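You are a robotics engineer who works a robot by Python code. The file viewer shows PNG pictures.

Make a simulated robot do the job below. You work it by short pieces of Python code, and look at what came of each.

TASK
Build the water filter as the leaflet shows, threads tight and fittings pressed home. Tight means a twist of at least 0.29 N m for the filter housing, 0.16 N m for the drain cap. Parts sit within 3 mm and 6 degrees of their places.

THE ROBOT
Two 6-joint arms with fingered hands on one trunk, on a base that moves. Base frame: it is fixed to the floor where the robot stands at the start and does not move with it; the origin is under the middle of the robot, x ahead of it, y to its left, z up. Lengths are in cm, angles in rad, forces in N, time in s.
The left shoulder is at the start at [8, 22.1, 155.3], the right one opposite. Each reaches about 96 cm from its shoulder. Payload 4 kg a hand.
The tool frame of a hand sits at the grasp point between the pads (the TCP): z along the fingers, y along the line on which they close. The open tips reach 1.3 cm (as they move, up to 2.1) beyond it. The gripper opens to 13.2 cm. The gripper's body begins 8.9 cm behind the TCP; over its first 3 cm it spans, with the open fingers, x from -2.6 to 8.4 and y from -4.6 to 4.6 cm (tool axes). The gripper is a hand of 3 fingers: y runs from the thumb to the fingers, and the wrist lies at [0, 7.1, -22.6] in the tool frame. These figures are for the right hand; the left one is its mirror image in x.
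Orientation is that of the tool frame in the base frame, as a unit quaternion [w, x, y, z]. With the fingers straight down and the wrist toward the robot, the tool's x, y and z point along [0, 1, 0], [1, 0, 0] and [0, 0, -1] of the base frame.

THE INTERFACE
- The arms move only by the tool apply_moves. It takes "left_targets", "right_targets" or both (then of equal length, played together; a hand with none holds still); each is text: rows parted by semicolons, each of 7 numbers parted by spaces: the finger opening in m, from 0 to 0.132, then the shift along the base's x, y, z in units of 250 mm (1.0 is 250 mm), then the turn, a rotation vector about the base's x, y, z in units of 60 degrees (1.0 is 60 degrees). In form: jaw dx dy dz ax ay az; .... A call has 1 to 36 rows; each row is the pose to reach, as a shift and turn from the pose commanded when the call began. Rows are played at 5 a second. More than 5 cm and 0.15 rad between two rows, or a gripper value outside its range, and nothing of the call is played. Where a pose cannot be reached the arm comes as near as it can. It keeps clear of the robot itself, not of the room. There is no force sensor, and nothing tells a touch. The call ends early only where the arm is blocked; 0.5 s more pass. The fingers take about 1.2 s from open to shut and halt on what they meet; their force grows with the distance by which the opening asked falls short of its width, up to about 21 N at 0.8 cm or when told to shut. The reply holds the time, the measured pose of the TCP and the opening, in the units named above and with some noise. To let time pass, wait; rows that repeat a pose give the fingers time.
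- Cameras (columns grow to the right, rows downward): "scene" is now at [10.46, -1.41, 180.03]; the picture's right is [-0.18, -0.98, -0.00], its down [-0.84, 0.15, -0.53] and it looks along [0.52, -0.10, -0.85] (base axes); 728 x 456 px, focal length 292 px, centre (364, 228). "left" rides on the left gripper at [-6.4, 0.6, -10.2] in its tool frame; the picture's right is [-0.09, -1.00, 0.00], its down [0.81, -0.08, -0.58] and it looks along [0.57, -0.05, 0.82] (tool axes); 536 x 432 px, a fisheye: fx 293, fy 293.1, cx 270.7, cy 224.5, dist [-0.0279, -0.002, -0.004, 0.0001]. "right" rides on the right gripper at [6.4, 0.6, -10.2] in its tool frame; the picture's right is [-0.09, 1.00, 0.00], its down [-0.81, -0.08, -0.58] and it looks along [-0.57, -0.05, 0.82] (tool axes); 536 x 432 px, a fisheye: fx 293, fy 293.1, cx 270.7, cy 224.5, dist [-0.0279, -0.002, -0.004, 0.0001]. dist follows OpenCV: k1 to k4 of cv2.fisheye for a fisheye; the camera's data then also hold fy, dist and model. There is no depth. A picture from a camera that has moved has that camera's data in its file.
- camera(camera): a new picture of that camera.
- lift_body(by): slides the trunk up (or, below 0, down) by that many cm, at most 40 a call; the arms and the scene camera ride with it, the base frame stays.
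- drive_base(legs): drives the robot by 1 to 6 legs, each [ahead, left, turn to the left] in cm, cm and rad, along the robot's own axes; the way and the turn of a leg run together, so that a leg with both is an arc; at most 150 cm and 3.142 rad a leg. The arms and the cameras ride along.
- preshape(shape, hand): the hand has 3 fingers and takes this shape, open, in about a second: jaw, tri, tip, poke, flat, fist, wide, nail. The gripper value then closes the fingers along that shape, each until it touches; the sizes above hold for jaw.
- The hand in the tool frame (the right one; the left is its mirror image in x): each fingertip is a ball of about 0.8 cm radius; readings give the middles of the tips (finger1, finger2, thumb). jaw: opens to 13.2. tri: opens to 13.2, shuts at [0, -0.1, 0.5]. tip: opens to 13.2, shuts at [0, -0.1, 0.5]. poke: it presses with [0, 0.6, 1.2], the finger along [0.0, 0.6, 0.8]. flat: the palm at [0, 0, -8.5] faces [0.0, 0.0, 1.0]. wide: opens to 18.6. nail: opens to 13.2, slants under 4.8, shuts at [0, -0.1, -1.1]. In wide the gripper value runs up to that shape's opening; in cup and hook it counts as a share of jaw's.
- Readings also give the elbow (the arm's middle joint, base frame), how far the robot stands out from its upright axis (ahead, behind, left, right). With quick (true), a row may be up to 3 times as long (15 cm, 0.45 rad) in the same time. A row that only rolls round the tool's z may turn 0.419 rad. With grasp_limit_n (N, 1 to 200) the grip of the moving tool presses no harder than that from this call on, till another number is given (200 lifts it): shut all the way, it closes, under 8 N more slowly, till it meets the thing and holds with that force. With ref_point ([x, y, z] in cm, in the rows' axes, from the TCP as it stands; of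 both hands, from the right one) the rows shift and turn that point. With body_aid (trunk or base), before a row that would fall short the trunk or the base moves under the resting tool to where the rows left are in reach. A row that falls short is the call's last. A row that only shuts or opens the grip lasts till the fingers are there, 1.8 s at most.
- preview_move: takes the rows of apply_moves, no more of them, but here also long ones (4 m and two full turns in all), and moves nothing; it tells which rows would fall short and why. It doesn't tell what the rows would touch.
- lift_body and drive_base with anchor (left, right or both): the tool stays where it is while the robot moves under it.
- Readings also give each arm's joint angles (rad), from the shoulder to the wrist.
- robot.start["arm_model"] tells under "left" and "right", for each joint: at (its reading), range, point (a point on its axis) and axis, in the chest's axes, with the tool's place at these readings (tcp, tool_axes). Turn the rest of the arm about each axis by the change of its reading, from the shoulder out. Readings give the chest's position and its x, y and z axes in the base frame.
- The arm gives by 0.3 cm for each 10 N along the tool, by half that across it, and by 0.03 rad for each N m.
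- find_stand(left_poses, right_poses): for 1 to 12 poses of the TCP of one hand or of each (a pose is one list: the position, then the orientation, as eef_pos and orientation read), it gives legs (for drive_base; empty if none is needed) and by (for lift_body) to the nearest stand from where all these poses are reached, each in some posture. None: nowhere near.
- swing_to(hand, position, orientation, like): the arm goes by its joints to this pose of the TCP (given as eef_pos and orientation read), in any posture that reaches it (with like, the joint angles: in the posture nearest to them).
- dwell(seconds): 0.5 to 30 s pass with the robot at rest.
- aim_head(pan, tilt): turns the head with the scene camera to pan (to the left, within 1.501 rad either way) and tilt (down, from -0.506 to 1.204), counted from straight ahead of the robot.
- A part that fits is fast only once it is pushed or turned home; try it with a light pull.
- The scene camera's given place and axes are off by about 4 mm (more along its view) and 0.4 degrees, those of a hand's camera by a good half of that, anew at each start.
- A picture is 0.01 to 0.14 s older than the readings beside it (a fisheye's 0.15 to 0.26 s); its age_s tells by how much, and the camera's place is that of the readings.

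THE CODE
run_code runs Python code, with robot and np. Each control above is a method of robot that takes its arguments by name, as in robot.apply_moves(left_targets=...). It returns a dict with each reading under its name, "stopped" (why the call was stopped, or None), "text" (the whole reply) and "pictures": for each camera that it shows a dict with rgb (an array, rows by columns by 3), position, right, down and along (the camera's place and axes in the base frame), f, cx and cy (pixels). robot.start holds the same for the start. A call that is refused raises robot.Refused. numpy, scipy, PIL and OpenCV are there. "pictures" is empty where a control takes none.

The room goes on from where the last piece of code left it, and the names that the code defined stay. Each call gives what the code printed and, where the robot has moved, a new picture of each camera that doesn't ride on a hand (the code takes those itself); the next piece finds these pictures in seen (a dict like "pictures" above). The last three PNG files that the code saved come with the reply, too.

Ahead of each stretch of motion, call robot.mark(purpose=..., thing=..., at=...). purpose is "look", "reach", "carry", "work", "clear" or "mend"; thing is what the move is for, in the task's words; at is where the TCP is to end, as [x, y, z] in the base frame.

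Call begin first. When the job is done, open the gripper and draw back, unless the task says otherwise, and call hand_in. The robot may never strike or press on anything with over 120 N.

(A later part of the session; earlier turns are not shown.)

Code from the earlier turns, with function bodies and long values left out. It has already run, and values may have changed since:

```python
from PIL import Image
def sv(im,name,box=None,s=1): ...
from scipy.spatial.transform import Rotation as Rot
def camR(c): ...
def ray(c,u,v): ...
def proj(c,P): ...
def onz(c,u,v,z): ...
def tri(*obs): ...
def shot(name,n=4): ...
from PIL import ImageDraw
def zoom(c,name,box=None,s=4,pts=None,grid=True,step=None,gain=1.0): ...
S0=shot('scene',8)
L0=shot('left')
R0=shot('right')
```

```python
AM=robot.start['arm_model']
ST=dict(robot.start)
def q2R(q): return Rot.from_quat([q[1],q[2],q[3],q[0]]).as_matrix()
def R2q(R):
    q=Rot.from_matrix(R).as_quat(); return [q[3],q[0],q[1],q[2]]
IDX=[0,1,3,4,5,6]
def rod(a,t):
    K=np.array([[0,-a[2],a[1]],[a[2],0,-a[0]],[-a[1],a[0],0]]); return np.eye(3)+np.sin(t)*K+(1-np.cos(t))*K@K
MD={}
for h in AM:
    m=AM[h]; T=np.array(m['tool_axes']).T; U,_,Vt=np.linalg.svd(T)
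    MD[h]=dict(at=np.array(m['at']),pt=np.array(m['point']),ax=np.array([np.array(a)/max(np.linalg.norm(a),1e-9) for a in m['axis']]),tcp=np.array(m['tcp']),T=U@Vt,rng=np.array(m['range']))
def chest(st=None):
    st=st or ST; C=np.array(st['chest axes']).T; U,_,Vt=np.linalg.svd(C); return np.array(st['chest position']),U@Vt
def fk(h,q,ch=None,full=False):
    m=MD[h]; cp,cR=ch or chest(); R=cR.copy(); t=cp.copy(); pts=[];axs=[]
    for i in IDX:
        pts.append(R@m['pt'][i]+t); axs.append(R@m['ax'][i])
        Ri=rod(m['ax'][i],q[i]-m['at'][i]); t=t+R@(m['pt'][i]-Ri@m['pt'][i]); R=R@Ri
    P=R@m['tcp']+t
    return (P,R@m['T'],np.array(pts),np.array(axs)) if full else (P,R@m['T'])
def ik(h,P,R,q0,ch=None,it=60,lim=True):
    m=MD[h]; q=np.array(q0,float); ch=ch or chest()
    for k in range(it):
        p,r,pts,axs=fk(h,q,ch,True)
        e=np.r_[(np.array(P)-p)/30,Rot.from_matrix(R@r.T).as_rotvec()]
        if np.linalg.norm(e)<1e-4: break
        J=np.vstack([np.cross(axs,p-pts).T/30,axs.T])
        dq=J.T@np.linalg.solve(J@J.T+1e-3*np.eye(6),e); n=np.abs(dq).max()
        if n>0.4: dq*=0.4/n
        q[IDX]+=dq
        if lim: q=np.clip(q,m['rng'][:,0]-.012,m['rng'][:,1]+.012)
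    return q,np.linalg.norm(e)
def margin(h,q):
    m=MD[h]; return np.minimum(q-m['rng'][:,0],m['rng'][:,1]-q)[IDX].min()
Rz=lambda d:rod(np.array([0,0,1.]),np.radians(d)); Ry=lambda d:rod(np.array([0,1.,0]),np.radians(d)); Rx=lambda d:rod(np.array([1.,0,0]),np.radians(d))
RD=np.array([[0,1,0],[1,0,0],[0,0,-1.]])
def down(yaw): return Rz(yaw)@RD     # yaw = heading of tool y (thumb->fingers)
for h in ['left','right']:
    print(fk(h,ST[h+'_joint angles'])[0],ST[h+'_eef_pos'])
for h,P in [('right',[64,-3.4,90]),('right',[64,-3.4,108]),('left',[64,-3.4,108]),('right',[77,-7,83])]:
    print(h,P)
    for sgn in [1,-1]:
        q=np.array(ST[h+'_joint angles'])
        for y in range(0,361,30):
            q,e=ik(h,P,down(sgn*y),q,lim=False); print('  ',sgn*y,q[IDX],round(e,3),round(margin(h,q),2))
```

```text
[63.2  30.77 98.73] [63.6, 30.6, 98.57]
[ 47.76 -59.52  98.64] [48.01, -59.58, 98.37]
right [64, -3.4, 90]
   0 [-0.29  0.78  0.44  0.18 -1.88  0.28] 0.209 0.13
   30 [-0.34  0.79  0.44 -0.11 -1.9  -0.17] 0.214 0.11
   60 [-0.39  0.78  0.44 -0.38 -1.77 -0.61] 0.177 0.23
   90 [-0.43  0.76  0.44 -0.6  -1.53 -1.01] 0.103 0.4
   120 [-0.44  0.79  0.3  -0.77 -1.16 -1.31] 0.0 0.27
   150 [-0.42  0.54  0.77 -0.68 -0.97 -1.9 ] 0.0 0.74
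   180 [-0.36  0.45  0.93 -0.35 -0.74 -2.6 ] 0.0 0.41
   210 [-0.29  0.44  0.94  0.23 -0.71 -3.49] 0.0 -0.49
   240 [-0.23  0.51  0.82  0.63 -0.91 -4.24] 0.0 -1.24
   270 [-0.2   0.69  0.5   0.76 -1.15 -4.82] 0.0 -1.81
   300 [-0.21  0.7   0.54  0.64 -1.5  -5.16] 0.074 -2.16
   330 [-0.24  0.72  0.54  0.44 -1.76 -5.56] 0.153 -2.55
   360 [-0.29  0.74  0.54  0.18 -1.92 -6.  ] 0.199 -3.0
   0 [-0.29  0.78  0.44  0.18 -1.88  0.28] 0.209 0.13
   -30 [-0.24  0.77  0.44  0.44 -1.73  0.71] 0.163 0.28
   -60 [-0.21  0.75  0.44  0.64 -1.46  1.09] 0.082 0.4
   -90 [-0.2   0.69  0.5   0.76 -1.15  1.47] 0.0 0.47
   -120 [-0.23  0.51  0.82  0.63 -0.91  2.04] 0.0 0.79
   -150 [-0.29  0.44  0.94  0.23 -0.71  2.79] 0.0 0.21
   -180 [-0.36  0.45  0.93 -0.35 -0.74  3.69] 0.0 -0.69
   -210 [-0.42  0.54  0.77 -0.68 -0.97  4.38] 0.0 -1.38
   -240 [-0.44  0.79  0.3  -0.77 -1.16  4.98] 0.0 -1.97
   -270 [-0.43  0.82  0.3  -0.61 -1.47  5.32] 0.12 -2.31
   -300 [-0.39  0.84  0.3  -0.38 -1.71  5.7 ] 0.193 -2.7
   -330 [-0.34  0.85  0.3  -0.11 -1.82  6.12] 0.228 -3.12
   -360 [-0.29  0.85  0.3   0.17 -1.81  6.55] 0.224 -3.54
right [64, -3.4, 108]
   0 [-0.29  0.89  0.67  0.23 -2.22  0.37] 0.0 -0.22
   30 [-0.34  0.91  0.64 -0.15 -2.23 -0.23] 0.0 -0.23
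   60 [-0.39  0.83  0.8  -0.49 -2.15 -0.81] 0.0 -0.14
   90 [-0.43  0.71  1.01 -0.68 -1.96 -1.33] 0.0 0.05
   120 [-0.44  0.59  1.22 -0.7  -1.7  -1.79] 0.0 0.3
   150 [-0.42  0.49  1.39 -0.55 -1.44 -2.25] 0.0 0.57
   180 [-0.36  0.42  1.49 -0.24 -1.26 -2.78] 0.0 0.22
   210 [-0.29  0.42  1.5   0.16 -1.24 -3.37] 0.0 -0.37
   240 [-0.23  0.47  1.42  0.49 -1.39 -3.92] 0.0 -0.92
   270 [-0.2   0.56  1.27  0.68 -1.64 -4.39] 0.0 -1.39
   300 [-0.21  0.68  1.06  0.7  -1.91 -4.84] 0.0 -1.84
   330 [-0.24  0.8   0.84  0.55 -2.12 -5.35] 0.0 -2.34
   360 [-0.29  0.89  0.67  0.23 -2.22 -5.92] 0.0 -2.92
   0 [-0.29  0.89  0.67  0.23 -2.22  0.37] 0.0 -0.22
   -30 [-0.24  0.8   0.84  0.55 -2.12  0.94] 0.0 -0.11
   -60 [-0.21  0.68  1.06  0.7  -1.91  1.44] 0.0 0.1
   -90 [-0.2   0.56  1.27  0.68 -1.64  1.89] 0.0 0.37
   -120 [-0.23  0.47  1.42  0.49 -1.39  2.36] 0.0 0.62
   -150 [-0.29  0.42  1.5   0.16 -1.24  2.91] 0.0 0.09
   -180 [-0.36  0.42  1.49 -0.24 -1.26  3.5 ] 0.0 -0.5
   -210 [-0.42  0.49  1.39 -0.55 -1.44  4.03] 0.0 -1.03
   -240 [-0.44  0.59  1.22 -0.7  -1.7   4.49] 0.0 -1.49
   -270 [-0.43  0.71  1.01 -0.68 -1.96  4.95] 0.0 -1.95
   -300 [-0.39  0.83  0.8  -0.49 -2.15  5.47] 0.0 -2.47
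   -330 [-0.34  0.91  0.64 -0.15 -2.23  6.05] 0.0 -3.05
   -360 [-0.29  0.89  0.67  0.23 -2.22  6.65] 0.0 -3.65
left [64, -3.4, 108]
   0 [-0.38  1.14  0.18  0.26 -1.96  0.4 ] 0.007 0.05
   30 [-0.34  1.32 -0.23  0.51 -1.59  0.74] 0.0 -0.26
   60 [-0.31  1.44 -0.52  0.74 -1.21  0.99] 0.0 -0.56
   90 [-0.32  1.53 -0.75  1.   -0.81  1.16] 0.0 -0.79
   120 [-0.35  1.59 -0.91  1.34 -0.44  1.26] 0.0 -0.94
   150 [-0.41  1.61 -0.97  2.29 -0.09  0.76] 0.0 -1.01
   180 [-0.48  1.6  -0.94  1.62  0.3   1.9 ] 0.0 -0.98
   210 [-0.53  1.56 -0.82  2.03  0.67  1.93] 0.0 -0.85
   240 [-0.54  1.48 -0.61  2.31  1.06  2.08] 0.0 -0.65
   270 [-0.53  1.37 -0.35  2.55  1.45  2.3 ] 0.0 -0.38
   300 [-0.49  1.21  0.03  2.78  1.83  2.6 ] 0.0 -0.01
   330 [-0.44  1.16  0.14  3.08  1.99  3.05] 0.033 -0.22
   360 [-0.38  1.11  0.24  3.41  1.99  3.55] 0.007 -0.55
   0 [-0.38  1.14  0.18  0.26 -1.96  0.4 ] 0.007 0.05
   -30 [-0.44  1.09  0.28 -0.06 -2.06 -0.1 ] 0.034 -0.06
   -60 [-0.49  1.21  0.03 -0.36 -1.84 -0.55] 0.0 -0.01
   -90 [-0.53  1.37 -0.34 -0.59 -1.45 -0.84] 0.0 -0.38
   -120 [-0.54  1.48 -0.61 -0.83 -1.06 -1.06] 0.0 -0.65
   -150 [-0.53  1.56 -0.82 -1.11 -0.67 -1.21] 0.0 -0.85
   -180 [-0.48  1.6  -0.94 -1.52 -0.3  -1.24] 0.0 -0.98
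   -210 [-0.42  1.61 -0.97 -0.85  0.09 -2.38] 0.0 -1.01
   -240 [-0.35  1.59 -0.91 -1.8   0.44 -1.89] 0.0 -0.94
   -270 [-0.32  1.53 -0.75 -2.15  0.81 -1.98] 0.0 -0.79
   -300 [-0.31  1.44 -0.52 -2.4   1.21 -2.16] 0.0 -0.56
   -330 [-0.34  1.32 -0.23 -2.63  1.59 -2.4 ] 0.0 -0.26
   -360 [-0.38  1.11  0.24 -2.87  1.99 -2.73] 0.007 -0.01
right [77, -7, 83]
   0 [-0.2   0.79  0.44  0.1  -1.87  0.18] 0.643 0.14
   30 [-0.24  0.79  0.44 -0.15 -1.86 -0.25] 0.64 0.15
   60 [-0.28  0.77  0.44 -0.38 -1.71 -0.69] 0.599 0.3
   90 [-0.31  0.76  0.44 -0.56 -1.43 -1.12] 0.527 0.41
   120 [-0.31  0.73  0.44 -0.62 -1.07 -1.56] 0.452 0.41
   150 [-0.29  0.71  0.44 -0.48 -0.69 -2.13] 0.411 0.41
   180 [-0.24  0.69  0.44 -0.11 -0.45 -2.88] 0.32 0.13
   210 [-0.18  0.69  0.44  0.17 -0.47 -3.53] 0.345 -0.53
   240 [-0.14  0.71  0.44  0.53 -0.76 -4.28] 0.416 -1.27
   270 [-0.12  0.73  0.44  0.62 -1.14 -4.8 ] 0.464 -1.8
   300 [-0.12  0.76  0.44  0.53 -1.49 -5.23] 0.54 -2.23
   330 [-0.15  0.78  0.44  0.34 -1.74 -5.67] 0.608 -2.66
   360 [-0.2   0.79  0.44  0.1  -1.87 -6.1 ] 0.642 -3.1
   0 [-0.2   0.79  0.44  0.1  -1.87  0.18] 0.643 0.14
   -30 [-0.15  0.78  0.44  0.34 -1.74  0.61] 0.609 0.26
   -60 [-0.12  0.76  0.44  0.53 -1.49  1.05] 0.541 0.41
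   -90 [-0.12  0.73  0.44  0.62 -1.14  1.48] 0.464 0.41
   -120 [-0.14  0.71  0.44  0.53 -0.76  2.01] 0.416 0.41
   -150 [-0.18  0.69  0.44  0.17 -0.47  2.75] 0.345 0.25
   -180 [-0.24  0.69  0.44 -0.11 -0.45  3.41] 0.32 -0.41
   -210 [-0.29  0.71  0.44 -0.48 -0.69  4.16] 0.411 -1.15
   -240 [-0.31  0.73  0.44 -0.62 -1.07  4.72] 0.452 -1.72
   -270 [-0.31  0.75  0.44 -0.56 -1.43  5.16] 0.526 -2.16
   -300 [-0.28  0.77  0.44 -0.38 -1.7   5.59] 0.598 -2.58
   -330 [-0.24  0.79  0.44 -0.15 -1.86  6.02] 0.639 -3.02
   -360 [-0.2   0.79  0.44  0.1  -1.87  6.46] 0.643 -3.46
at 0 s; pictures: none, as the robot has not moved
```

```python
r=robot.camera(camera='scene'); print(r.keys())
CMD={h:dict(P=np.array(ST[h+'_eef_pos']),R=down(0),j=13.2) for h in ['left','right']}
def rv(R): return Rot.from_matrix(R).as_rotvec()
def Rv(v): return Rot.from_rotvec(v).as_matrix()
def dense(h,wps,start=None):
    """wps: list of dict(P,R,j,v (cm/row),w (rad/row),b (blend cm)); returns dense samples with time in rows"""
    c=start or CMD[h]; W=[dict(P=np.array(c['P'],float),R=c['R'],j=c['j'])]
    for w in wps:
        p=W[-1]; W.append(dict(P=np.array(w.get('P',p['P']),float),R=w.get('R',p['R']),j=w.get('j',p['j']),v=w.get('v',4.2),w=w.get('w',0.135),b=w.get('b',0),n=w.get('n',0),spin=w.get('spin')))
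        if w.get('spin') is not None: W[-1]['R']=Rv(np.array(w['spin']))@p['R']
    segs=[]
    for a,b in zip(W[:-1],W[1:]):
        dr=np.array(b['spin']) if b['spin'] is not None else rv(b['R']@a['R'].T); L=np.linalg.norm(b['P']-a['P'])
        T=max(L/b['v'],np.linalg.norm(dr)/b['w'],abs(b['j']-a['j'])/2.2,b['n'],1e-3)
        segs.append(dict(dP=b['P']-a['P'],dr=dr,dj=b['j']-a['j'],T=T,L=L))
    # each segment is a trapezoid in time; neighbours overlap where b>0 (b = rows of overlap)
    t=0; n=len(segs)
    for i,s in enumerate(segs):
        s['a0']=min(W[i]['b'] if i>0 and W[i]['b']>0 else 1.5,s['T'],segs[i-1]['T'] if i>0 and W[i]['b']>0 else 9)
        s['a1']=min(W[i+1]['b'] if W[i+1]['b']>0 and i<n-1 else 1.5,s['T'],segs[i+1]['T'] if i<n-1 and W[i+1]['b']>0 else 9)
    for i,s in enumerate(segs):
        s['t0']=t; s['D']=s['T']+(s['a0']+s['a1'])/2
        t+=s['D']-(s['a1'] if (i<n-1 and W[i+1]['b']>0) else 0)
    def prog(s,t):
        x=np.clip(t-s['t0'],0,s['D']); a0,a1,D=s['a0'],s['a1'],s['D']
        if x<a0: y=x*x/2/a0
        elif x<=D-a1: y=x-a0/2
        else: y=s['T']-(D-x)**2/2/a1
        return y/s['T']
    def at(tt):
        P=W[0]['P'].copy(); R=W[0]['R'].copy(); j=W[0]['j']
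        for s in segs:
            u=prog(s,tt); P=P+u*s['dP']; R=Rv(u*s['dr'])@R; j+=u*s['dj']
        return P,R,j
    return at,t
def sample(h,wps,N=None,start=None):
    at,T=dense(h,wps,start); N=N or int(np.ceil(T-1e-6))
    return [at(T*(k+1)/N) for k in range(N)]
def torows(h,S,c=None):
    c=c or CMD[h]; rows=[]; prev=np.zeros(3)
    for P,R,j in S:
        v=rv(R@c['R'].T); a=np.linalg.norm(v)
        if a>1e-6:
            alt=v*(a-2*np.pi)/a
            if np.linalg.norm(alt-prev)<np.linalg.norm(v-prev): v=alt
        prev=v
        rows.append(' '.join('%.5f'%x for x in np.r_[np.clip(j,0,18.6)/100,(P-c['P'])/25,v/np.radians(60)]))
    return '; '.join(rows)
def check(h,S,q0=None,ch=None,verbose=True):
    q=np.array(q0 if q0 is not None else ST[h+'_joint angles']); worst=9; emax=0; dq=0; el=999
    for P,R,j in S:
        qn,e=ik(h,P,R,q,ch); dq=max(dq,np.abs(qn-q).max()); q=qn; worst=min(worst,margin(h,q)); emax=max(emax,e)
        el=min(el,fk(h,q,ch,True)[2][2][2])
    if verbose: print(h,len(S),'rows; margin %.2f err %.4f max dq %.2f elbow z min %.0f'%(worst,emax,dq,el),'q',q[IDX])
    return q,worst,emax
def upd(r):
    for k in r:
        if k not in('pictures','text'): ST[k]=r[k]
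    return r
def rep(h):
    P=np.array(ST[h+'_eef_pos']); R=q2R(ST[h+'_orientation'])
    print(h,'at',P,'off',P-CMD[h]['P'],'rot off deg',np.degrees(rv(R@CMD[h]['R'].T)),'grip',ST[h+'_grip_width'],'q',np.array(ST[h+'_joint angles'])[IDX])
def play(Ss,**kw):
    N=len(list(Ss.values())[0]); k=0; nch=int(np.ceil(N/36)); per=int(np.ceil(N/nch))
    while k<N:
        a={h+'_targets':torows(h,S[k:k+per]) for h,S in Ss.items()}
        r=upd(robot.apply_moves(**a,**kw))
        for h,S in Ss.items():
            P,R,j=S[k:k+per][-1]; CMD[h]=dict(P=P,R=R,j=j)
        if r['stopped'] or 'short' in r['text']:
            print('STOPPED:',r['stopped'],r['text']); break
        k+=per
    for h in Ss: rep(h)
    return r
def plan(left=None,right=None):
    D={h:w for h,w in [('left',left),('right',right)] if w}
    N=max(int(np.ceil(dense(h,w)[1]-1e-6)) for h,w in D.items())
    return {h:sample(h,w,N) for h,w in D.items()}
def move(left=None,right=None,dry=False,force=False,**kw):
    Ss=plan(left,right); ok=True
    for h in Ss:
        q,w,e=check(h,Ss[h],verbose=dry)
        if e>0.02: ok=False; print('IK trouble',h,w,e)
    if dry or (not ok and not force): return None
    return play(Ss,**kw)
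CAM={'right':dict(p=np.array([6.4,.6,-10.2]),R=camR(dict(right=[-.09,1,0],down=[-.81,-.08,-.58],along=[-.57,-.05,.82]))),
     'left':dict(p=np.array([-6.4,.6,-10.2]),R=camR(dict(right=[-.09,-1,0],down=[.81,-.08,-.58],along=[.57,-.05,.82])))}
def vcam(h,P,R):
    c=dict(L0 if h=='left' else R0); M=R@CAM[h]['R']; c.update(position=np.array(P)+R@CAM[h]['p'],right=M[:,0],down=M[:,1],along=M[:,2]); return c
LF=np.array([[102,10.3,125],[97,-31.5,125],[82.3,-30,99],[86.7,12,99]])
for tilt,P in [(25,[78,-11,120]),(35,[78,-11,120]),(35,[80,-11,122]),(40,[78,-11,120])]:
    R=Rz(-6)@Ry(-tilt)@down(90)
    print(tilt,P,proj(vcam('right',P,R),LF).round().tolist())
    move(right=[dict(P=[55,-50,112],R=Rz(-6)@Ry(-tilt*.5)@down(40),b=4),dict(P=P,R=R)],dry=True)
```

```text
dict_keys(['stopped', 'text', 'taken', 'pictures'])
25 [78, -11, 120] [[479.0, 327.0], [131.0, 357.0], [113.0, 104.0], [461.0, 81.0]]
right 18 rows; margin -0.01 err 0.1123 max dq 0.19 elbow z min 124 q [-0.3   0.84  1.05 -0.82 -1.75 -1.22]
IK trouble right -0.01200000000000001 0.11230568515564907
35 [78, -11, 120] [[472.0, 300.0], [135.0, 328.0], [104.0, 77.0], [466.0, 54.0]]
right 18 rows; margin -0.01 err 0.0767 max dq 0.21 elbow z min 123 q [-0.32  0.73  1.21 -0.88 -1.67 -1.13]
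IK trouble right -0.01200000000000001 0.07669943519963748
35 [80, -11, 122] [[477.0, 282.0], [125.0, 311.0], [100.0, 56.0], [462.0, 32.0]]
right 18 rows; margin -0.01 err 0.0764 max dq 0.21 elbow z min 123 q [-0.31  0.8   1.13 -0.88 -1.66 -1.14]
IK trouble right -0.01200000000000001 0.0764088277272998
40 [78, -11, 120] [[468.0, 286.0], [136.0, 313.0], [98.0, 64.0], [469.0, 41.0]]
right 18 rows; margin -0.01 err 0.0634 max dq 0.22 elbow z min 122 q [-0.33  0.68  1.27 -0.91 -1.62 -1.08]
IK trouble right -0.01200000000000001 0.06338914597696954
at 0 s; pictures: none, as the robot has not moved
```

```python
Rl=Rz(-6)@Ry(-38)@down(90)
wp=[dict(P=[53,-54,108],R=Rz(-6)@Ry(-28)@down(35),b=4),dict(P=[78,-11,120],R=Rl)]
move(right=wp,dry=True)
Ss=plan(right=wp); print(robot.preview_move(right_targets=torows('right',Ss['right']))['text'])
```

```text
right 19 rows; margin -0.01 err 0.0001 max dq 0.22 elbow z min 120 q [-0.33  0.7   1.25 -0.9  -1.64 -1.1 ]
right hand would fall short: row 2 (row 2: joint 5 at its end (1 is at the shoulder); short by 2.3 cm and 0.122 rad; another posture of the arm reaches the last pose; with body_aid the robot looks for a place from which the rows are in reach)
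right fingertips at the last pose, as now bent (base frame): [[78.0, -3.5, 119.1], [79.9, -3.7, 120.5], [77.4, -18.4, 119.9]]
at 0 s; pictures: scene
```

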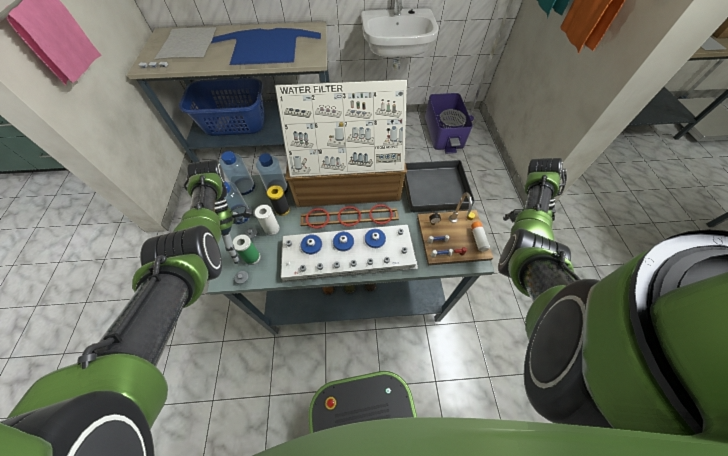

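```python
def qs(h,S,q0=None,ch=None):
    q=np.array(q0 if q0 is not None else ST[h+'_joint angles']); out=[]
    for P,R,j in S: q,e=ik(h,P,R,q,ch); out.append(np.r_[q[IDX],e])
    return np.array(out)
print(qs('right',Ss['right'])[:8])
for w0 in [dict(P=[55,-60,102],R=Ry(-25)@down(0),b=3),dict(P=[55,-62,102],R=Rz(-38)@Ry(-25)@Rz(38)@down(10),b=3),dict(P=[56,-59,103],R=Ry(-30)@down(10),b=3)]:
    wp=[w0,dict(P=[64,-40,114],R=Rz(-6)@Ry(-38)@down(55),b=4),dict(P=[78,-11,120],R=Rl)]
    Ss=plan(right=wp); print(qs('right',Ss['right'])[:,4]); print(robot.preview_move(right_targets=torows('right',Ss['right']))['text'])
```

```text
[[ 0.67  0.64  0.87 -0.46 -2.01 -0.79  0.  ]
 [ 0.65  0.55  1.09 -0.48 -2.02 -0.87  0.  ]
 [ 0.63  0.48  1.27 -0.47 -2.   -0.96  0.  ]
 [ 0.62  0.42  1.42 -0.46 -1.96 -1.03  0.  ]
 [ 0.6   0.37  1.54 -0.44 -1.92 -1.08  0.  ]
 [ 0.56  0.33  1.63 -0.44 -1.89 -1.11  0.  ]
 [ 0.5   0.31  1.69 -0.45 -1.87 -1.13  0.  ]
 [ 0.42  0.3   1.73 -0.48 -1.86 -1.13  0.  ]]
[-1.99 -1.97 -1.93 -1.9  -1.89 -1.88 -1.87 -1.85 -1.83 -1.8  -1.78 -1.77 -1.76 -1.75 -1.74 -1.73 -1.71 -1.68 -1.66 -1.64]
every row is in reach
right fingertips at the last pose, as now bent (base frame): [[78.0, -3.5, 119.1], [79.9, -3.7, 120.5], [77.4, -18.4, 119.9]]
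[-1.99 -1.94 -1.87 -1.82 -1.78 -1.78 -1.79 -1.79 -1.78 -1.77 -1.77 -1.76 -1.76 -1.75 -1.74 -1.73 -1.71 -1.68 -1.66 -1.64]
every row is in reach
right fingertips at the last pose, as now bent (base frame): [[78.0, -3.5, 119.1], [79.9, -3.7, 120.5], [77.4, -18.4, 119.9]]
[-1.99 -1.96 -1.92 -1.86 -1.82 -1.81 -1.81 -1.8  -1.79 -1.78 -1.77 -1.76 -1.76 -1.75 -1.73 -1.71 -1.69 -1.66 -1.64]
every row is in reach
right fingertips at the last pose, as now bent (base frame): [[78.0, -3.5, 119.1], [79.9, -3.7, 120.5], [77.4, -18.4, 119.9]]
at 0 s; pictures: scene
```

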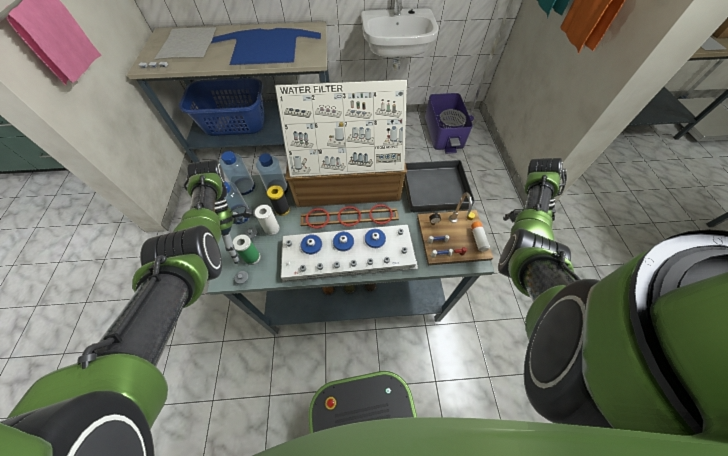

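```python
robot.mark(purpose='look',thing='leaflet',at=[78,-11,120])
move(right=[dict(P=[54,-60,102.5],R=Ry(-27)@down(0),b=3),dict(P=[63,-40,115],R=Rz(-6)@Ry(-38)@down(55),b=4),dict(P=[78,-11,120],R=Rl)])
R1=shot('right',8)
zoom(R1['rgb'][::-1,::-1].copy(),'a.png',None,2.5,grid=False)
```

```text
right at [ 77.98 -10.82 120.13] off [-0.02  0.18  0.13] rot off deg [ 0.09 -0.11  0.09] grip 13.19 q [-0.34  0.68  1.28 -0.9  -1.66 -1.11]
at 5 s; pictures: scene, a.png
```

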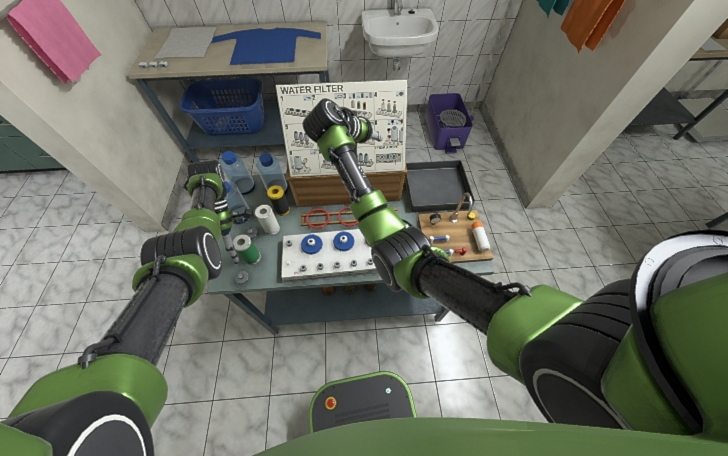

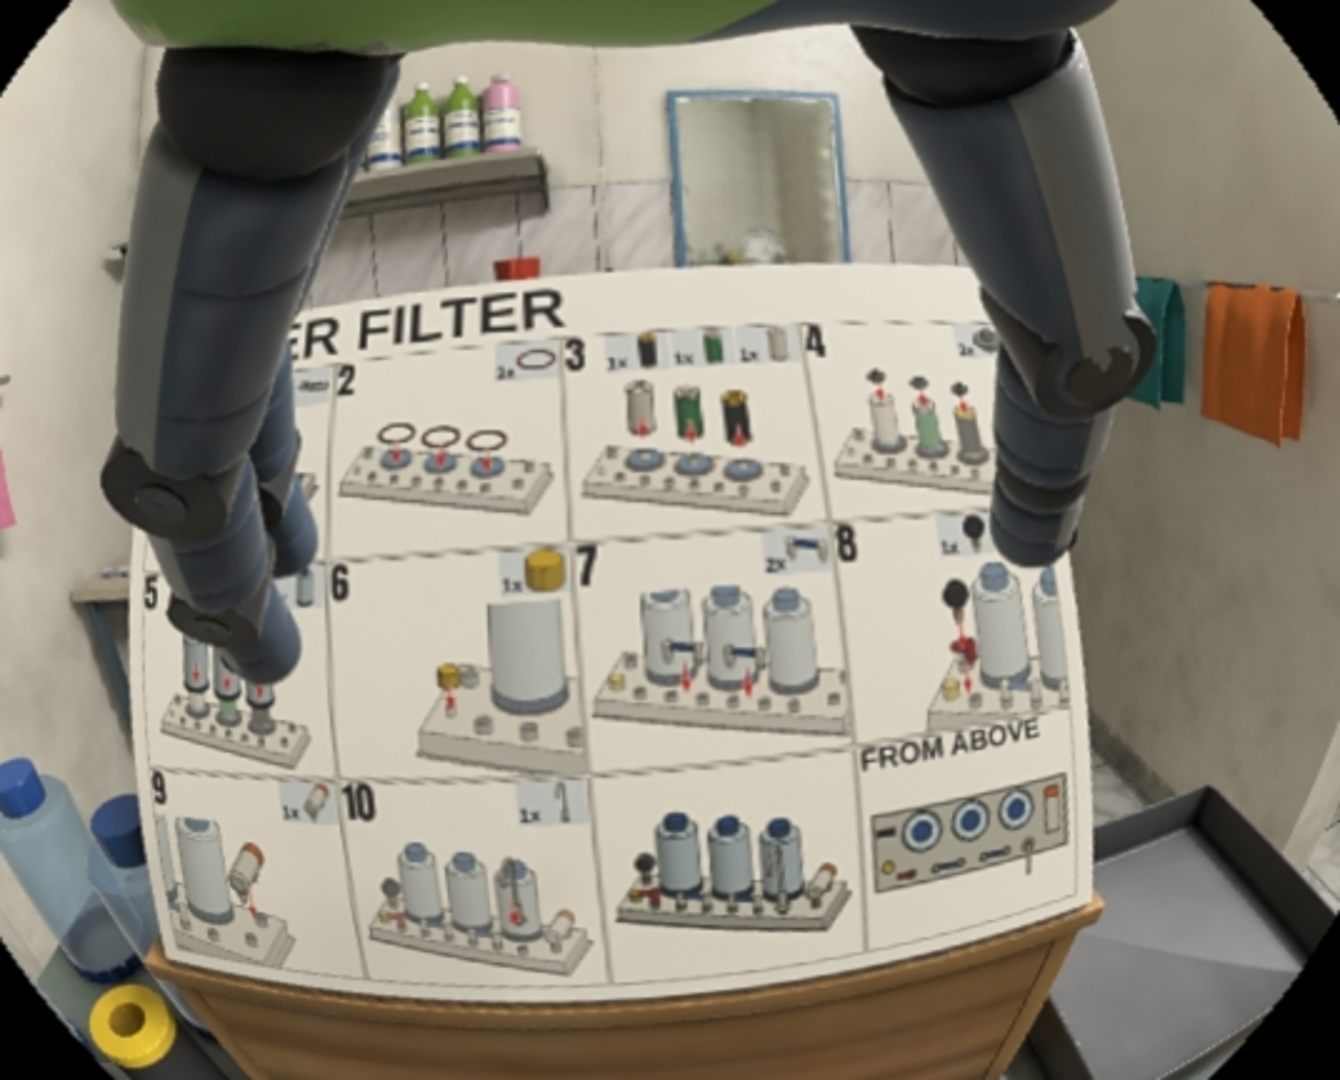

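```python
F=R1['rgb'][::-1,::-1].copy()
zoom(F,'a.png',(235,280,440,400),7,grid=False)
zoom(F,'b.png',(225,190,440,310),7,grid=False)
zoom(F,'c.png',(50,215,250,400),6,grid=False)
```

```text
at 5 s; pictures: a.png, b.png, c.png
```

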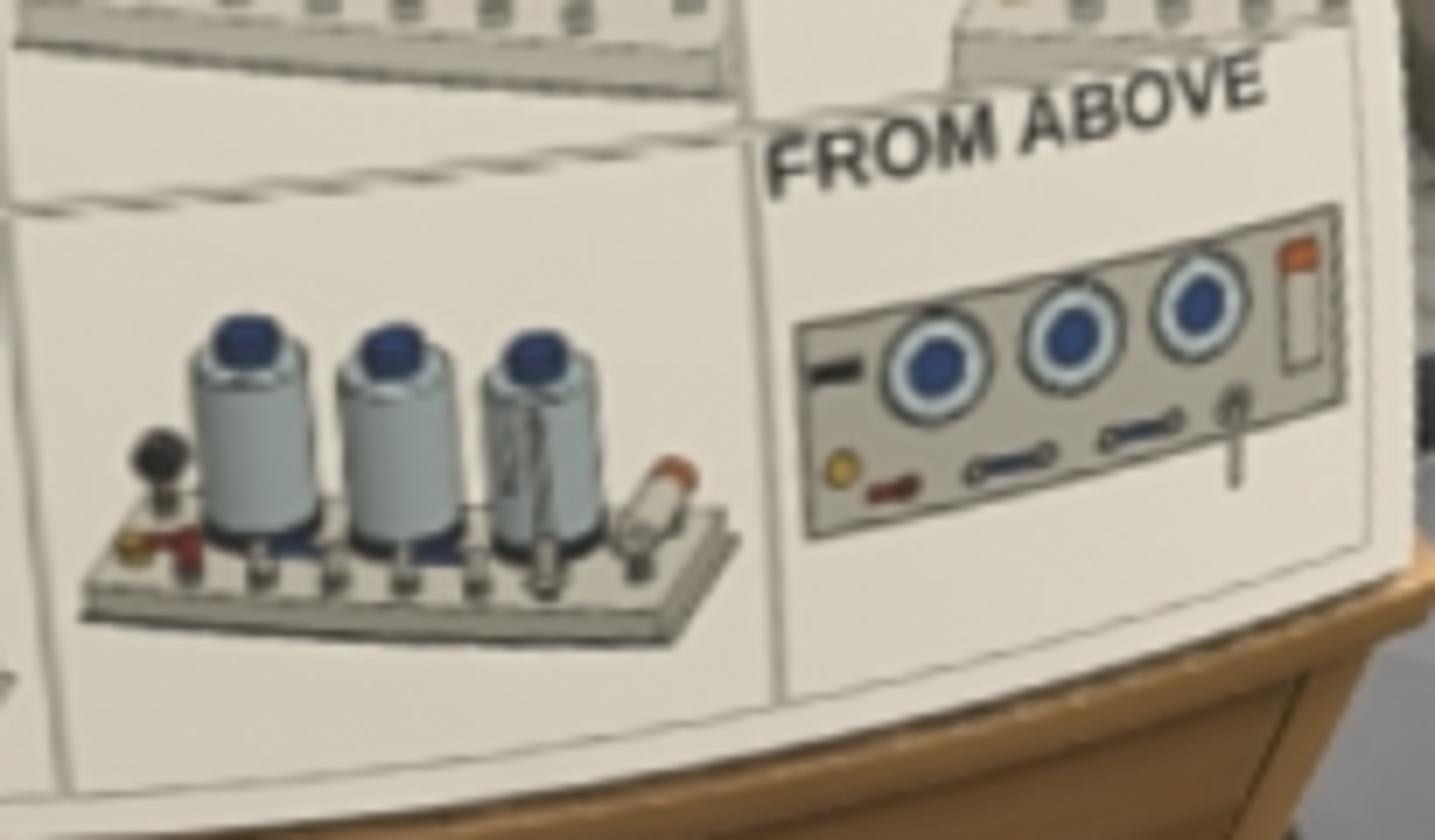

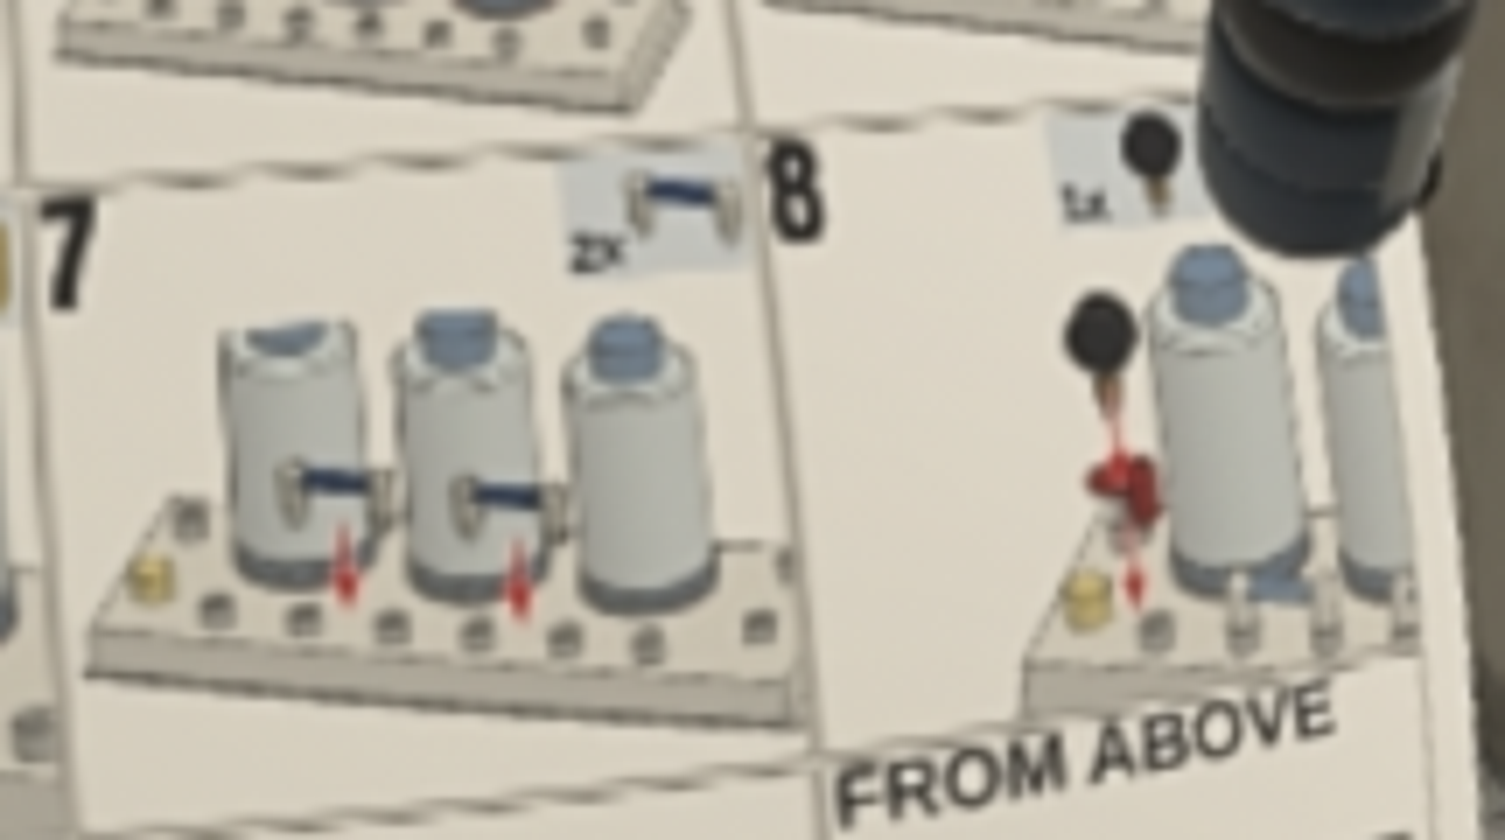

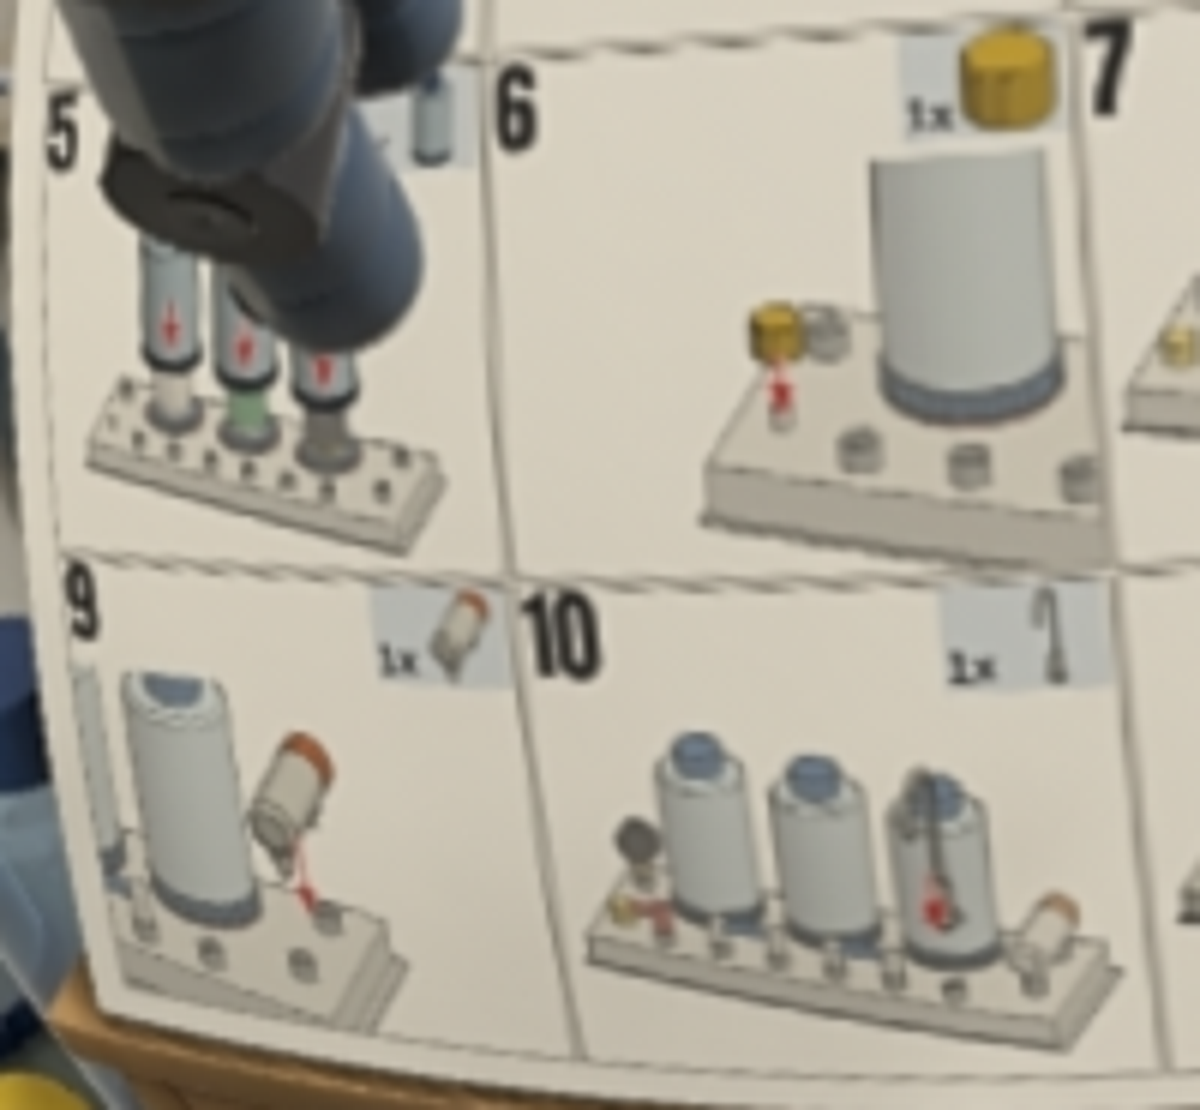

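```python
zoom(F,'a.png',(225,120,410,215),8,grid=False)
zoom(F,'b.png',(110,125,240,220),8,grid=False)
print(onz(S0,362,372,25),onz(S0,362,372,35),onz(S0,350,318,20),onz(S0,350,318,10))
```

```text
[25.68 -3.23 25.  ] [24.7  -3.11 35.  ] [53.27 -1.61 20.  ] [55.95 -1.62 10.  ]
at 5 s; pictures: a.png, b.png
```

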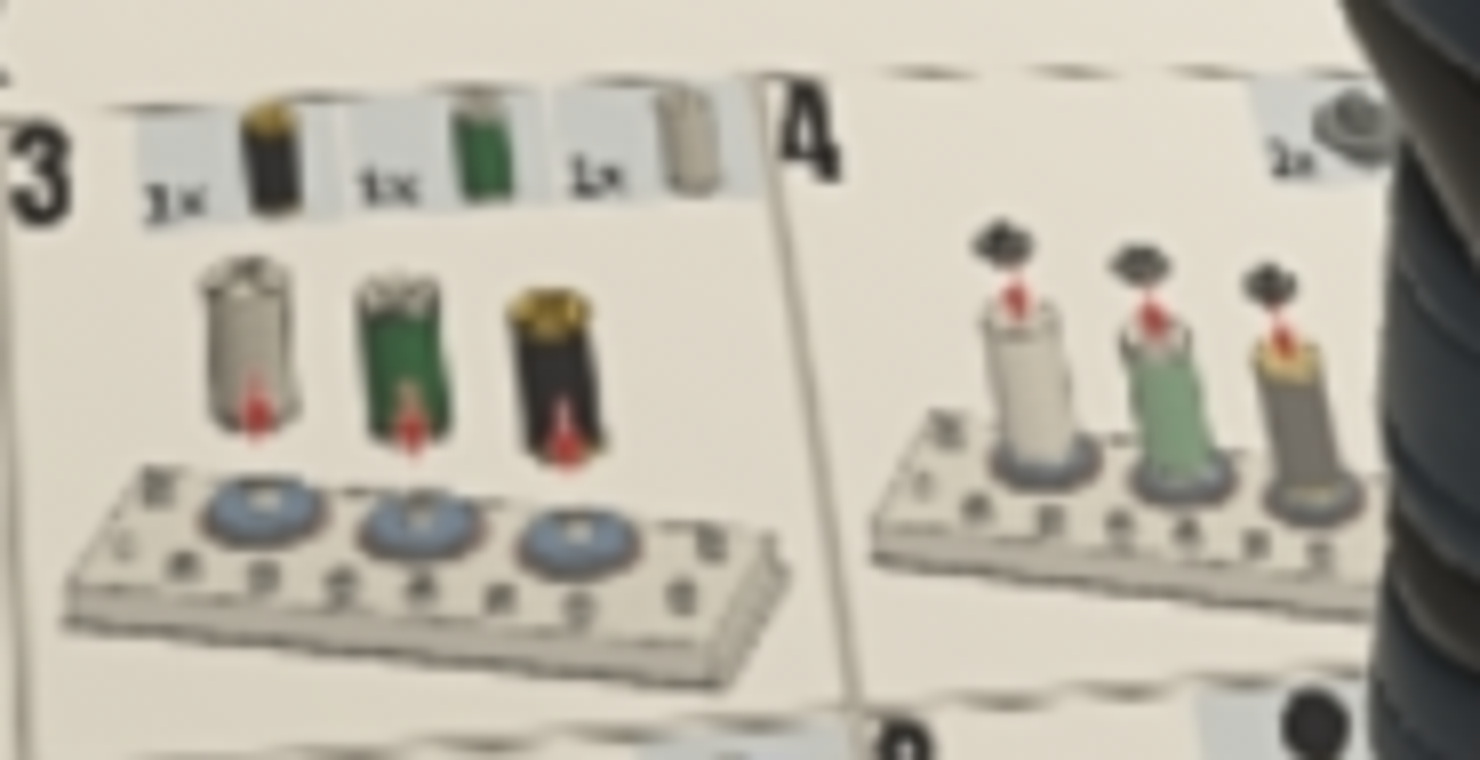

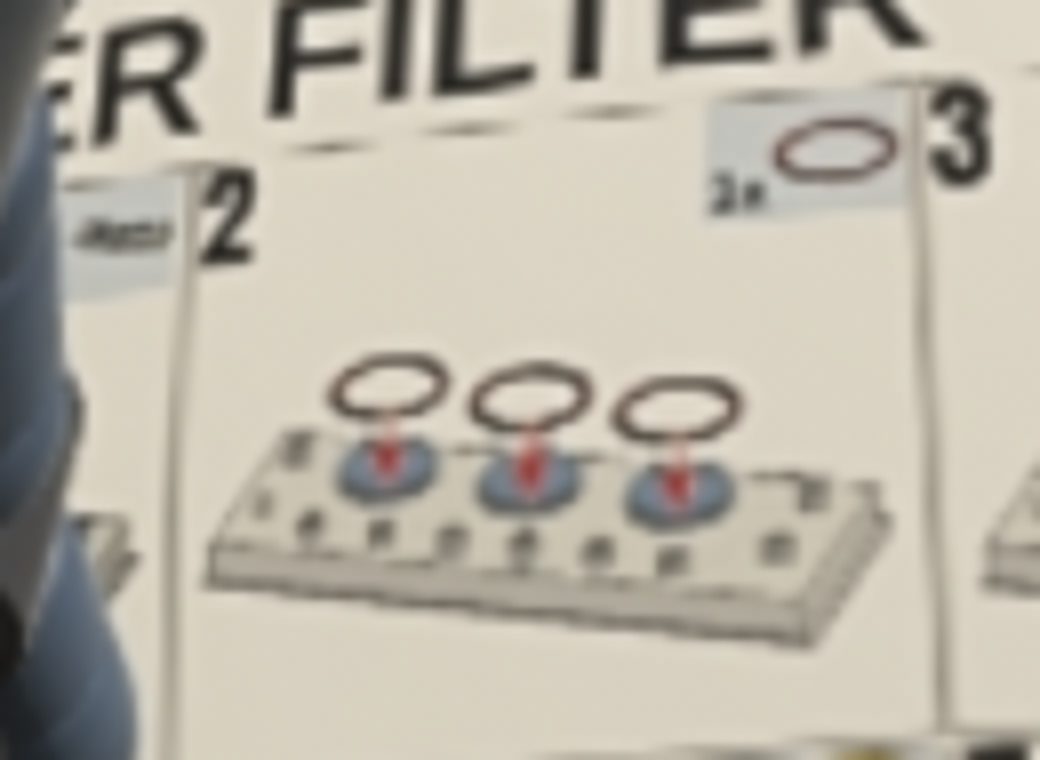

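```python
zoom(R1,'a.png',(420,0,536,150),7)
ims=[robot.camera(camera='right')['pictures']['right'] for i in range(8)]
print(np.array([i['position'] for i in ims]), np.array([i['along'] for i in ims])*100)
print(ims[0]['dist']*1000, R1['position'], vcam('right',CMD['right']['P'],CMD['right']['R'])['position'])
```

```text
[[ 66.98  -9.02 124.19]
 [ 66.98  -9.02 124.19]
 [ 66.98  -9.02 124.19]
 [ 66.98  -9.02 124.19]
 [ 66.98  -9.02 124.19]
 [ 66.98  -9.02 124.19]
 [ 66.98  -9.02 124.19]
 [ 66.98  -9.02 124.19]] [[ 94.43 -15.13 -29.22]
 [ 94.43 -15.13 -29.22]
 [ 94.43 -15.13 -29.22]
 [ 94.43 -15.13 -29.22]
 [ 94.43 -15.13 -29.22]
 [ 94.43 -15.13 -29.22]
 [ 94.43 -15.13 -29.22]
 [ 94.43 -15.13 -29.22]]
[-27.9  -2.   -4.    0.1] [ 66.98  -9.02 124.19] [ 66.8   -9.22 124.1 ]
at 5 s; pictures: a.png
```

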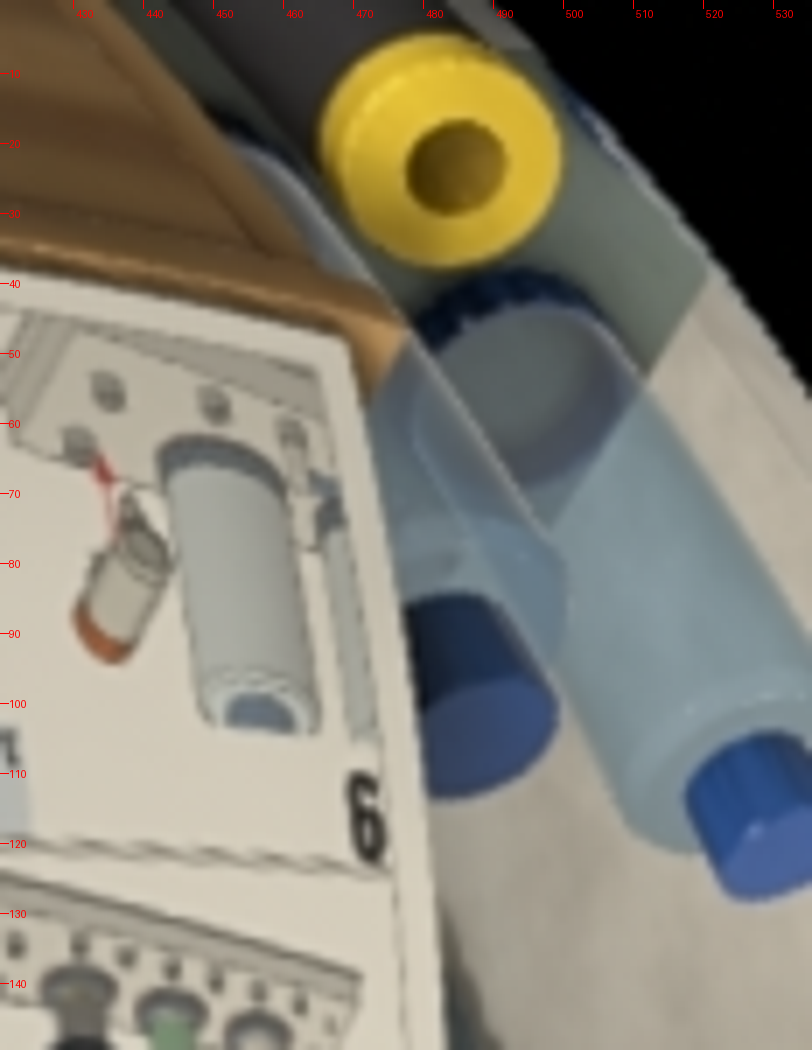

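```python
print(np.abs(ims[0]['rgb'].astype(int)-ims[1]['rgb']).mean())
print('black',tri((S0,274.7,191),(R1,484.7,23.3)))
print('hA',tri((S0,227.5,155.5),(R1,531,121.5)))
print('hB',tri((S0,264.7,157.5),(R1,487,105)))
print('crate corner',tri((S0,285,177.3),(R1,478,47)))
for z in [92,93,94,95]: print(z,onz(L0,63,61,z),onz(L0,231.5,167,z),onz(S0,252.7,210.7,z),onz(S0,240.7,241.5,z))
def chs(dx,dy,z,th=0):
    return np.array([0.5+dx,dy,z]),Rz(th)
def solve(h,P,R,ch,seeds=None):
    best=None
    for s in seeds or [[0,.5,0,1,a,-1.3,b] for a in(-.6,.6) for b in(-2,2)]:
        q,e=ik(h,P,R,s,ch,it=150)
        if e<1e-3 and (best is None or margin(h,q)>margin(h,best)): best=q
    return best
for z in [150,140,132]:
    ch=chs(18,0,z); print('trunk',z)
    for h,P,y in [('right',[78.5,5.3,83],150),('right',[63,-15,85],150),('left',[96,33,102],-150),('left',[96,33,102],-90),('left',[63,-15,127],-150),('left',[65,8,127],-150),('left',[58,35,84],-150),('right',[52,-38,84],150)]:
        q=solve(h,P,down(y),ch); print('  ',h,P,y,None if q is None else (q[IDX],round(margin(h,q),2),fk(h,q,ch,True)[2][2]))
```

```text
7.18037848949696
black (array([86.73, 19.32, 92.48]), array([0.1, 0.1]))
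hA (array([102.5 ,  35.4 ,  98.67]), array([0.1, 0.1]))
hB (array([98.83, 21.23, 98.63]), array([0.1, 0.1]))
crate corner (array([86.72, 13.87, 99.03]), array([0.01, 0.01]))
92 [77.84 24.28 92.  ] [65.85 31.96 92.  ] [79.1  27.57 92.  ] [66.62 31.43 92.  ]
93 [77.03 24.28 93.  ] [65.74 31.5  93.  ] [78.32 27.24 93.  ] [65.98 31.06 93.  ]
94 [76.22 24.28 94.  ] [65.64 31.05 94.  ] [77.54 26.91 94.  ] [65.34 30.69 94.  ]
95 [75.41 24.27 95.  ] [65.54 30.6  95.  ] [76.76 26.58 95.  ] [64.71 30.31 95.  ]
trunk 150
   right [78.5, 5.3, 83] 150 (array([-0.59,  0.65,  0.51, -0.77, -0.97, -1.64]), np.float64(0.48), array([ 47.45,  -7.73, 122.54]))
   right [63, -15, 85] 150 (array([-0.33, -0.14,  1.68, -0.57, -1.11, -2.14]), np.float64(0.86), array([ 24.64, -22.49, 112.39]))
   left [96, 33, 102] -150 (array([ 0.11,  0.82,  0.78, -0.32, -0.97, -2.64]), np.float64(0.36), array([ 55.8 ,  25.58, 127.23]))
   left [96, 33, 102] -90 None
   left [63, -15, 127] -150 None
   left [65, 8, 127] -150 None
   left [58, 35, 84] -150 (array([ 0.35, -0.27,  1.77, -0.16, -0.81, -2.9 ]), np.float64(0.11), array([ 20.06,  20.  , 112.86]))
   right [52, -38, 84] 150 None
trunk 140
   right [78.5, 5.3, 83] 150 (array([-0.59,  0.5 ,  1.07, -0.64, -1.29, -1.94]), np.float64(0.72), array([ 43.88, -10.13, 109.07]))
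   right [63, -15, 85] 150 (array([-0.33, -0.14,  1.97, -0.52, -1.36, -2.3 ]), np.float64(0.6), array([ 24.69, -22.47, 102.39]))
   left [96, 33, 102] -150 (array([ 0.11,  0.84,  1.03, -0.28, -1.23, -2.73]), np.float64(0.28), array([ 56.34,  25.63, 117.95]))
   left [96, 33, 102] -90 (array([ 0.05,  1.17,  0.39, -0.7 , -1.53, -1.6 ]), np.float64(0.35), array([ 61.92,  24.11, 128.83]))
   left [63, -15, 127] -150 None
   left [65, 8, 127] -150 None
   left [58, 35, 84] -150 (array([ 0.35, -0.28,  2.07, -0.13, -1.1 , -2.95]), np.float64(0.06), array([ 19.69,  19.88, 102.92]))
   right [52, -38, 84] 150 None
trunk 132
   right [78.5, 5.3, 83] 150 (array([-0.59,  0.51,  1.3 , -0.61, -1.48, -2.08]), np.float64(0.53), array([ 43.98, -10.08, 101.14]))
   right [63, -15, 85] 150 (array([-0.33, -0.08,  2.15, -0.5 , -1.57, -2.42]), np.float64(0.41), array([ 26.81, -21.75,  94.37]))
   left [96, 33, 102] -150 (array([ 0.11,  0.92,  1.12, -0.26, -1.39, -2.77]), np.float64(0.23), array([ 57.93,  25.81, 112.36]))
   left [96, 33, 102] -90 (array([ 0.05,  1.16,  0.63, -0.71, -1.71, -1.76]), np.float64(0.3), array([ 61.87,  24.11, 120.69]))
   left [63, -15, 127] -150 None
   left [65, 8, 127] -150 None
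   left [58, 35, 84] -150 (array([ 0.34, -0.23,  2.26, -0.12, -1.35, -2.98]), np.float64(0.02), array([21.52, 20.54, 94.63]))
   right [52, -38, 84] 150 None
at 5 s; pictures: none, as the robot has not moved
```

```python
def ymap(h,P,ch,ys=None):
    sg=1 if h=='right' else -1; out=''
    ys=ys if ys is not None else range(0,360,10)
    for y in ys:
        q=solve(h,P,down(sg*y),ch,seeds=[[0,.5,0,1,a,-1.3,b] for a,b in[(-.5,-1.8),(.5,1.8)]])
        out+='.' if q is None else ('#' if margin(h,q)>0.1 else '+')
    return out
print(' '*30+''.join('%-9d'%y for y in range(0,360,90)))
for dx,dy,z in [(18,0,158),(18,0,148),(10,0,158),(10,0,148),(0,0,158)]:
    ch=chs(dx,dy,z); print('stand',dx,dy,z)
    for h,P in [('left',[102.5,35.4,98]),('left',[99,21,98]),('left',[65,8.4,119]),('left',[64,-3.4,119]),('left',[63,-15,119]),('left',[65,8.4,101]),('left',[64,-3.4,101]),('left',[63,-15,101]),('right',[78.5,5.3,83]),('right',[52,-38,84]),('right',[55,10,87])]:
        print('%-30s'%(h+str(P))+ymap(h,P,ch))
```

```text
0        90       180      270      
stand 18 0 158
left[102.5, 35.4, 98]         ....................................
left[99, 21, 98]              ....................................
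left[65, 8.4, 119]            .............++####+.+####++........
left[64, -3.4, 119]           ..............+#####+..#####++......
left[63, -15, 119]            ..............++######..+#####++....
left[65, 8.4, 101]            .........++########+.#########+.....
left[64, -3.4, 101]           ..........++#########.+#########+...
left[63, -15, 101]            ..........++##########..##########++
right[78.5, 5.3, 83]          ....................................
right[52, -38, 84]            ###############.###############+++++
right[55, 10, 87]             #######################.############
stand 18 0 148
left[102.5, 35.4, 98]         ....................................
left[99, 21, 98]              ................##.##...............
left[65, 8.4, 119]            .................++...++............
left[64, -3.4, 119]           .................++++..++++.........
left[63, -15, 119]            .................+###+..+###++......
left[65, 8.4, 101]            ............+######+.+######+.......
left[64, -3.4, 101]           .............+#######..#######+.....
left[63, -15, 101]            .............+########..########+...
right[78.5, 5.3, 83]          .............#######+.#######.......
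right[52, -38, 84]            ...+###########.##########++........
right[55, 10, 87]             ...........+##########+.##########++
stand 10 0 158
left[102.5, 35.4, 98]         ....................................
left[99, 21, 98]              ....................................
left[65, 8.4, 119]            ............+######..+#####+........
left[64, -3.4, 119]           .............+######+.+######+......
left[63, -15, 119]            .............+#######+.+#######+....
left[65, 8.4, 101]            ........+##########+.##########+....
left[64, -3.4, 101]           ........++##########+.###########+..
left[63, -15, 101]            .........############+.#############
right[78.5, 5.3, 83]          ....................................
right[52, -38, 84]            ###############++###################
right[55, 10, 87]             ..........############.############.
stand 10 0 148
left[102.5, 35.4, 98]         ....................................
left[99, 21, 98]              ....................................
left[65, 8.4, 119]            ..............+++#+..+##++..........
left[64, -3.4, 119]           ...............++###..+###++........
left[63, -15, 119]            ...............+#####+.+#####+......
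left[65, 8.4, 101]            ..........++#######..########+......
left[64, -3.4, 101]           ...........+########+.+#######++....
left[63, -15, 101]            ...........+#########+.+########++..
right[78.5, 5.3, 83]          ....................................
right[52, -38, 84]            ...++##########++##########++.......
right[55, 10, 87]             .........++###########.+###########+
stand 0 0 158
left[102.5, 35.4, 98]         ....................................
left[99, 21, 98]              ....................................
left[65, 8.4, 119]            ..........++######+..#######+.......
left[64, -3.4, 119]           ...........+########..########+.....
left[63, -15, 119]            ..........###########..###########..
left[65, 8.4, 101]            .......############.+############...
left[64, -3.4, 101]           ...........#########.+#########.....
left[63, -15, 101]            ................#####.+#####........
right[78.5, 5.3, 83]          ....................................
right[52, -38, 84]            .....###########.###########........
right[55, 10, 87]             ................#####++#####........
at 5 s; pictures: none, as the robot has not moved
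```

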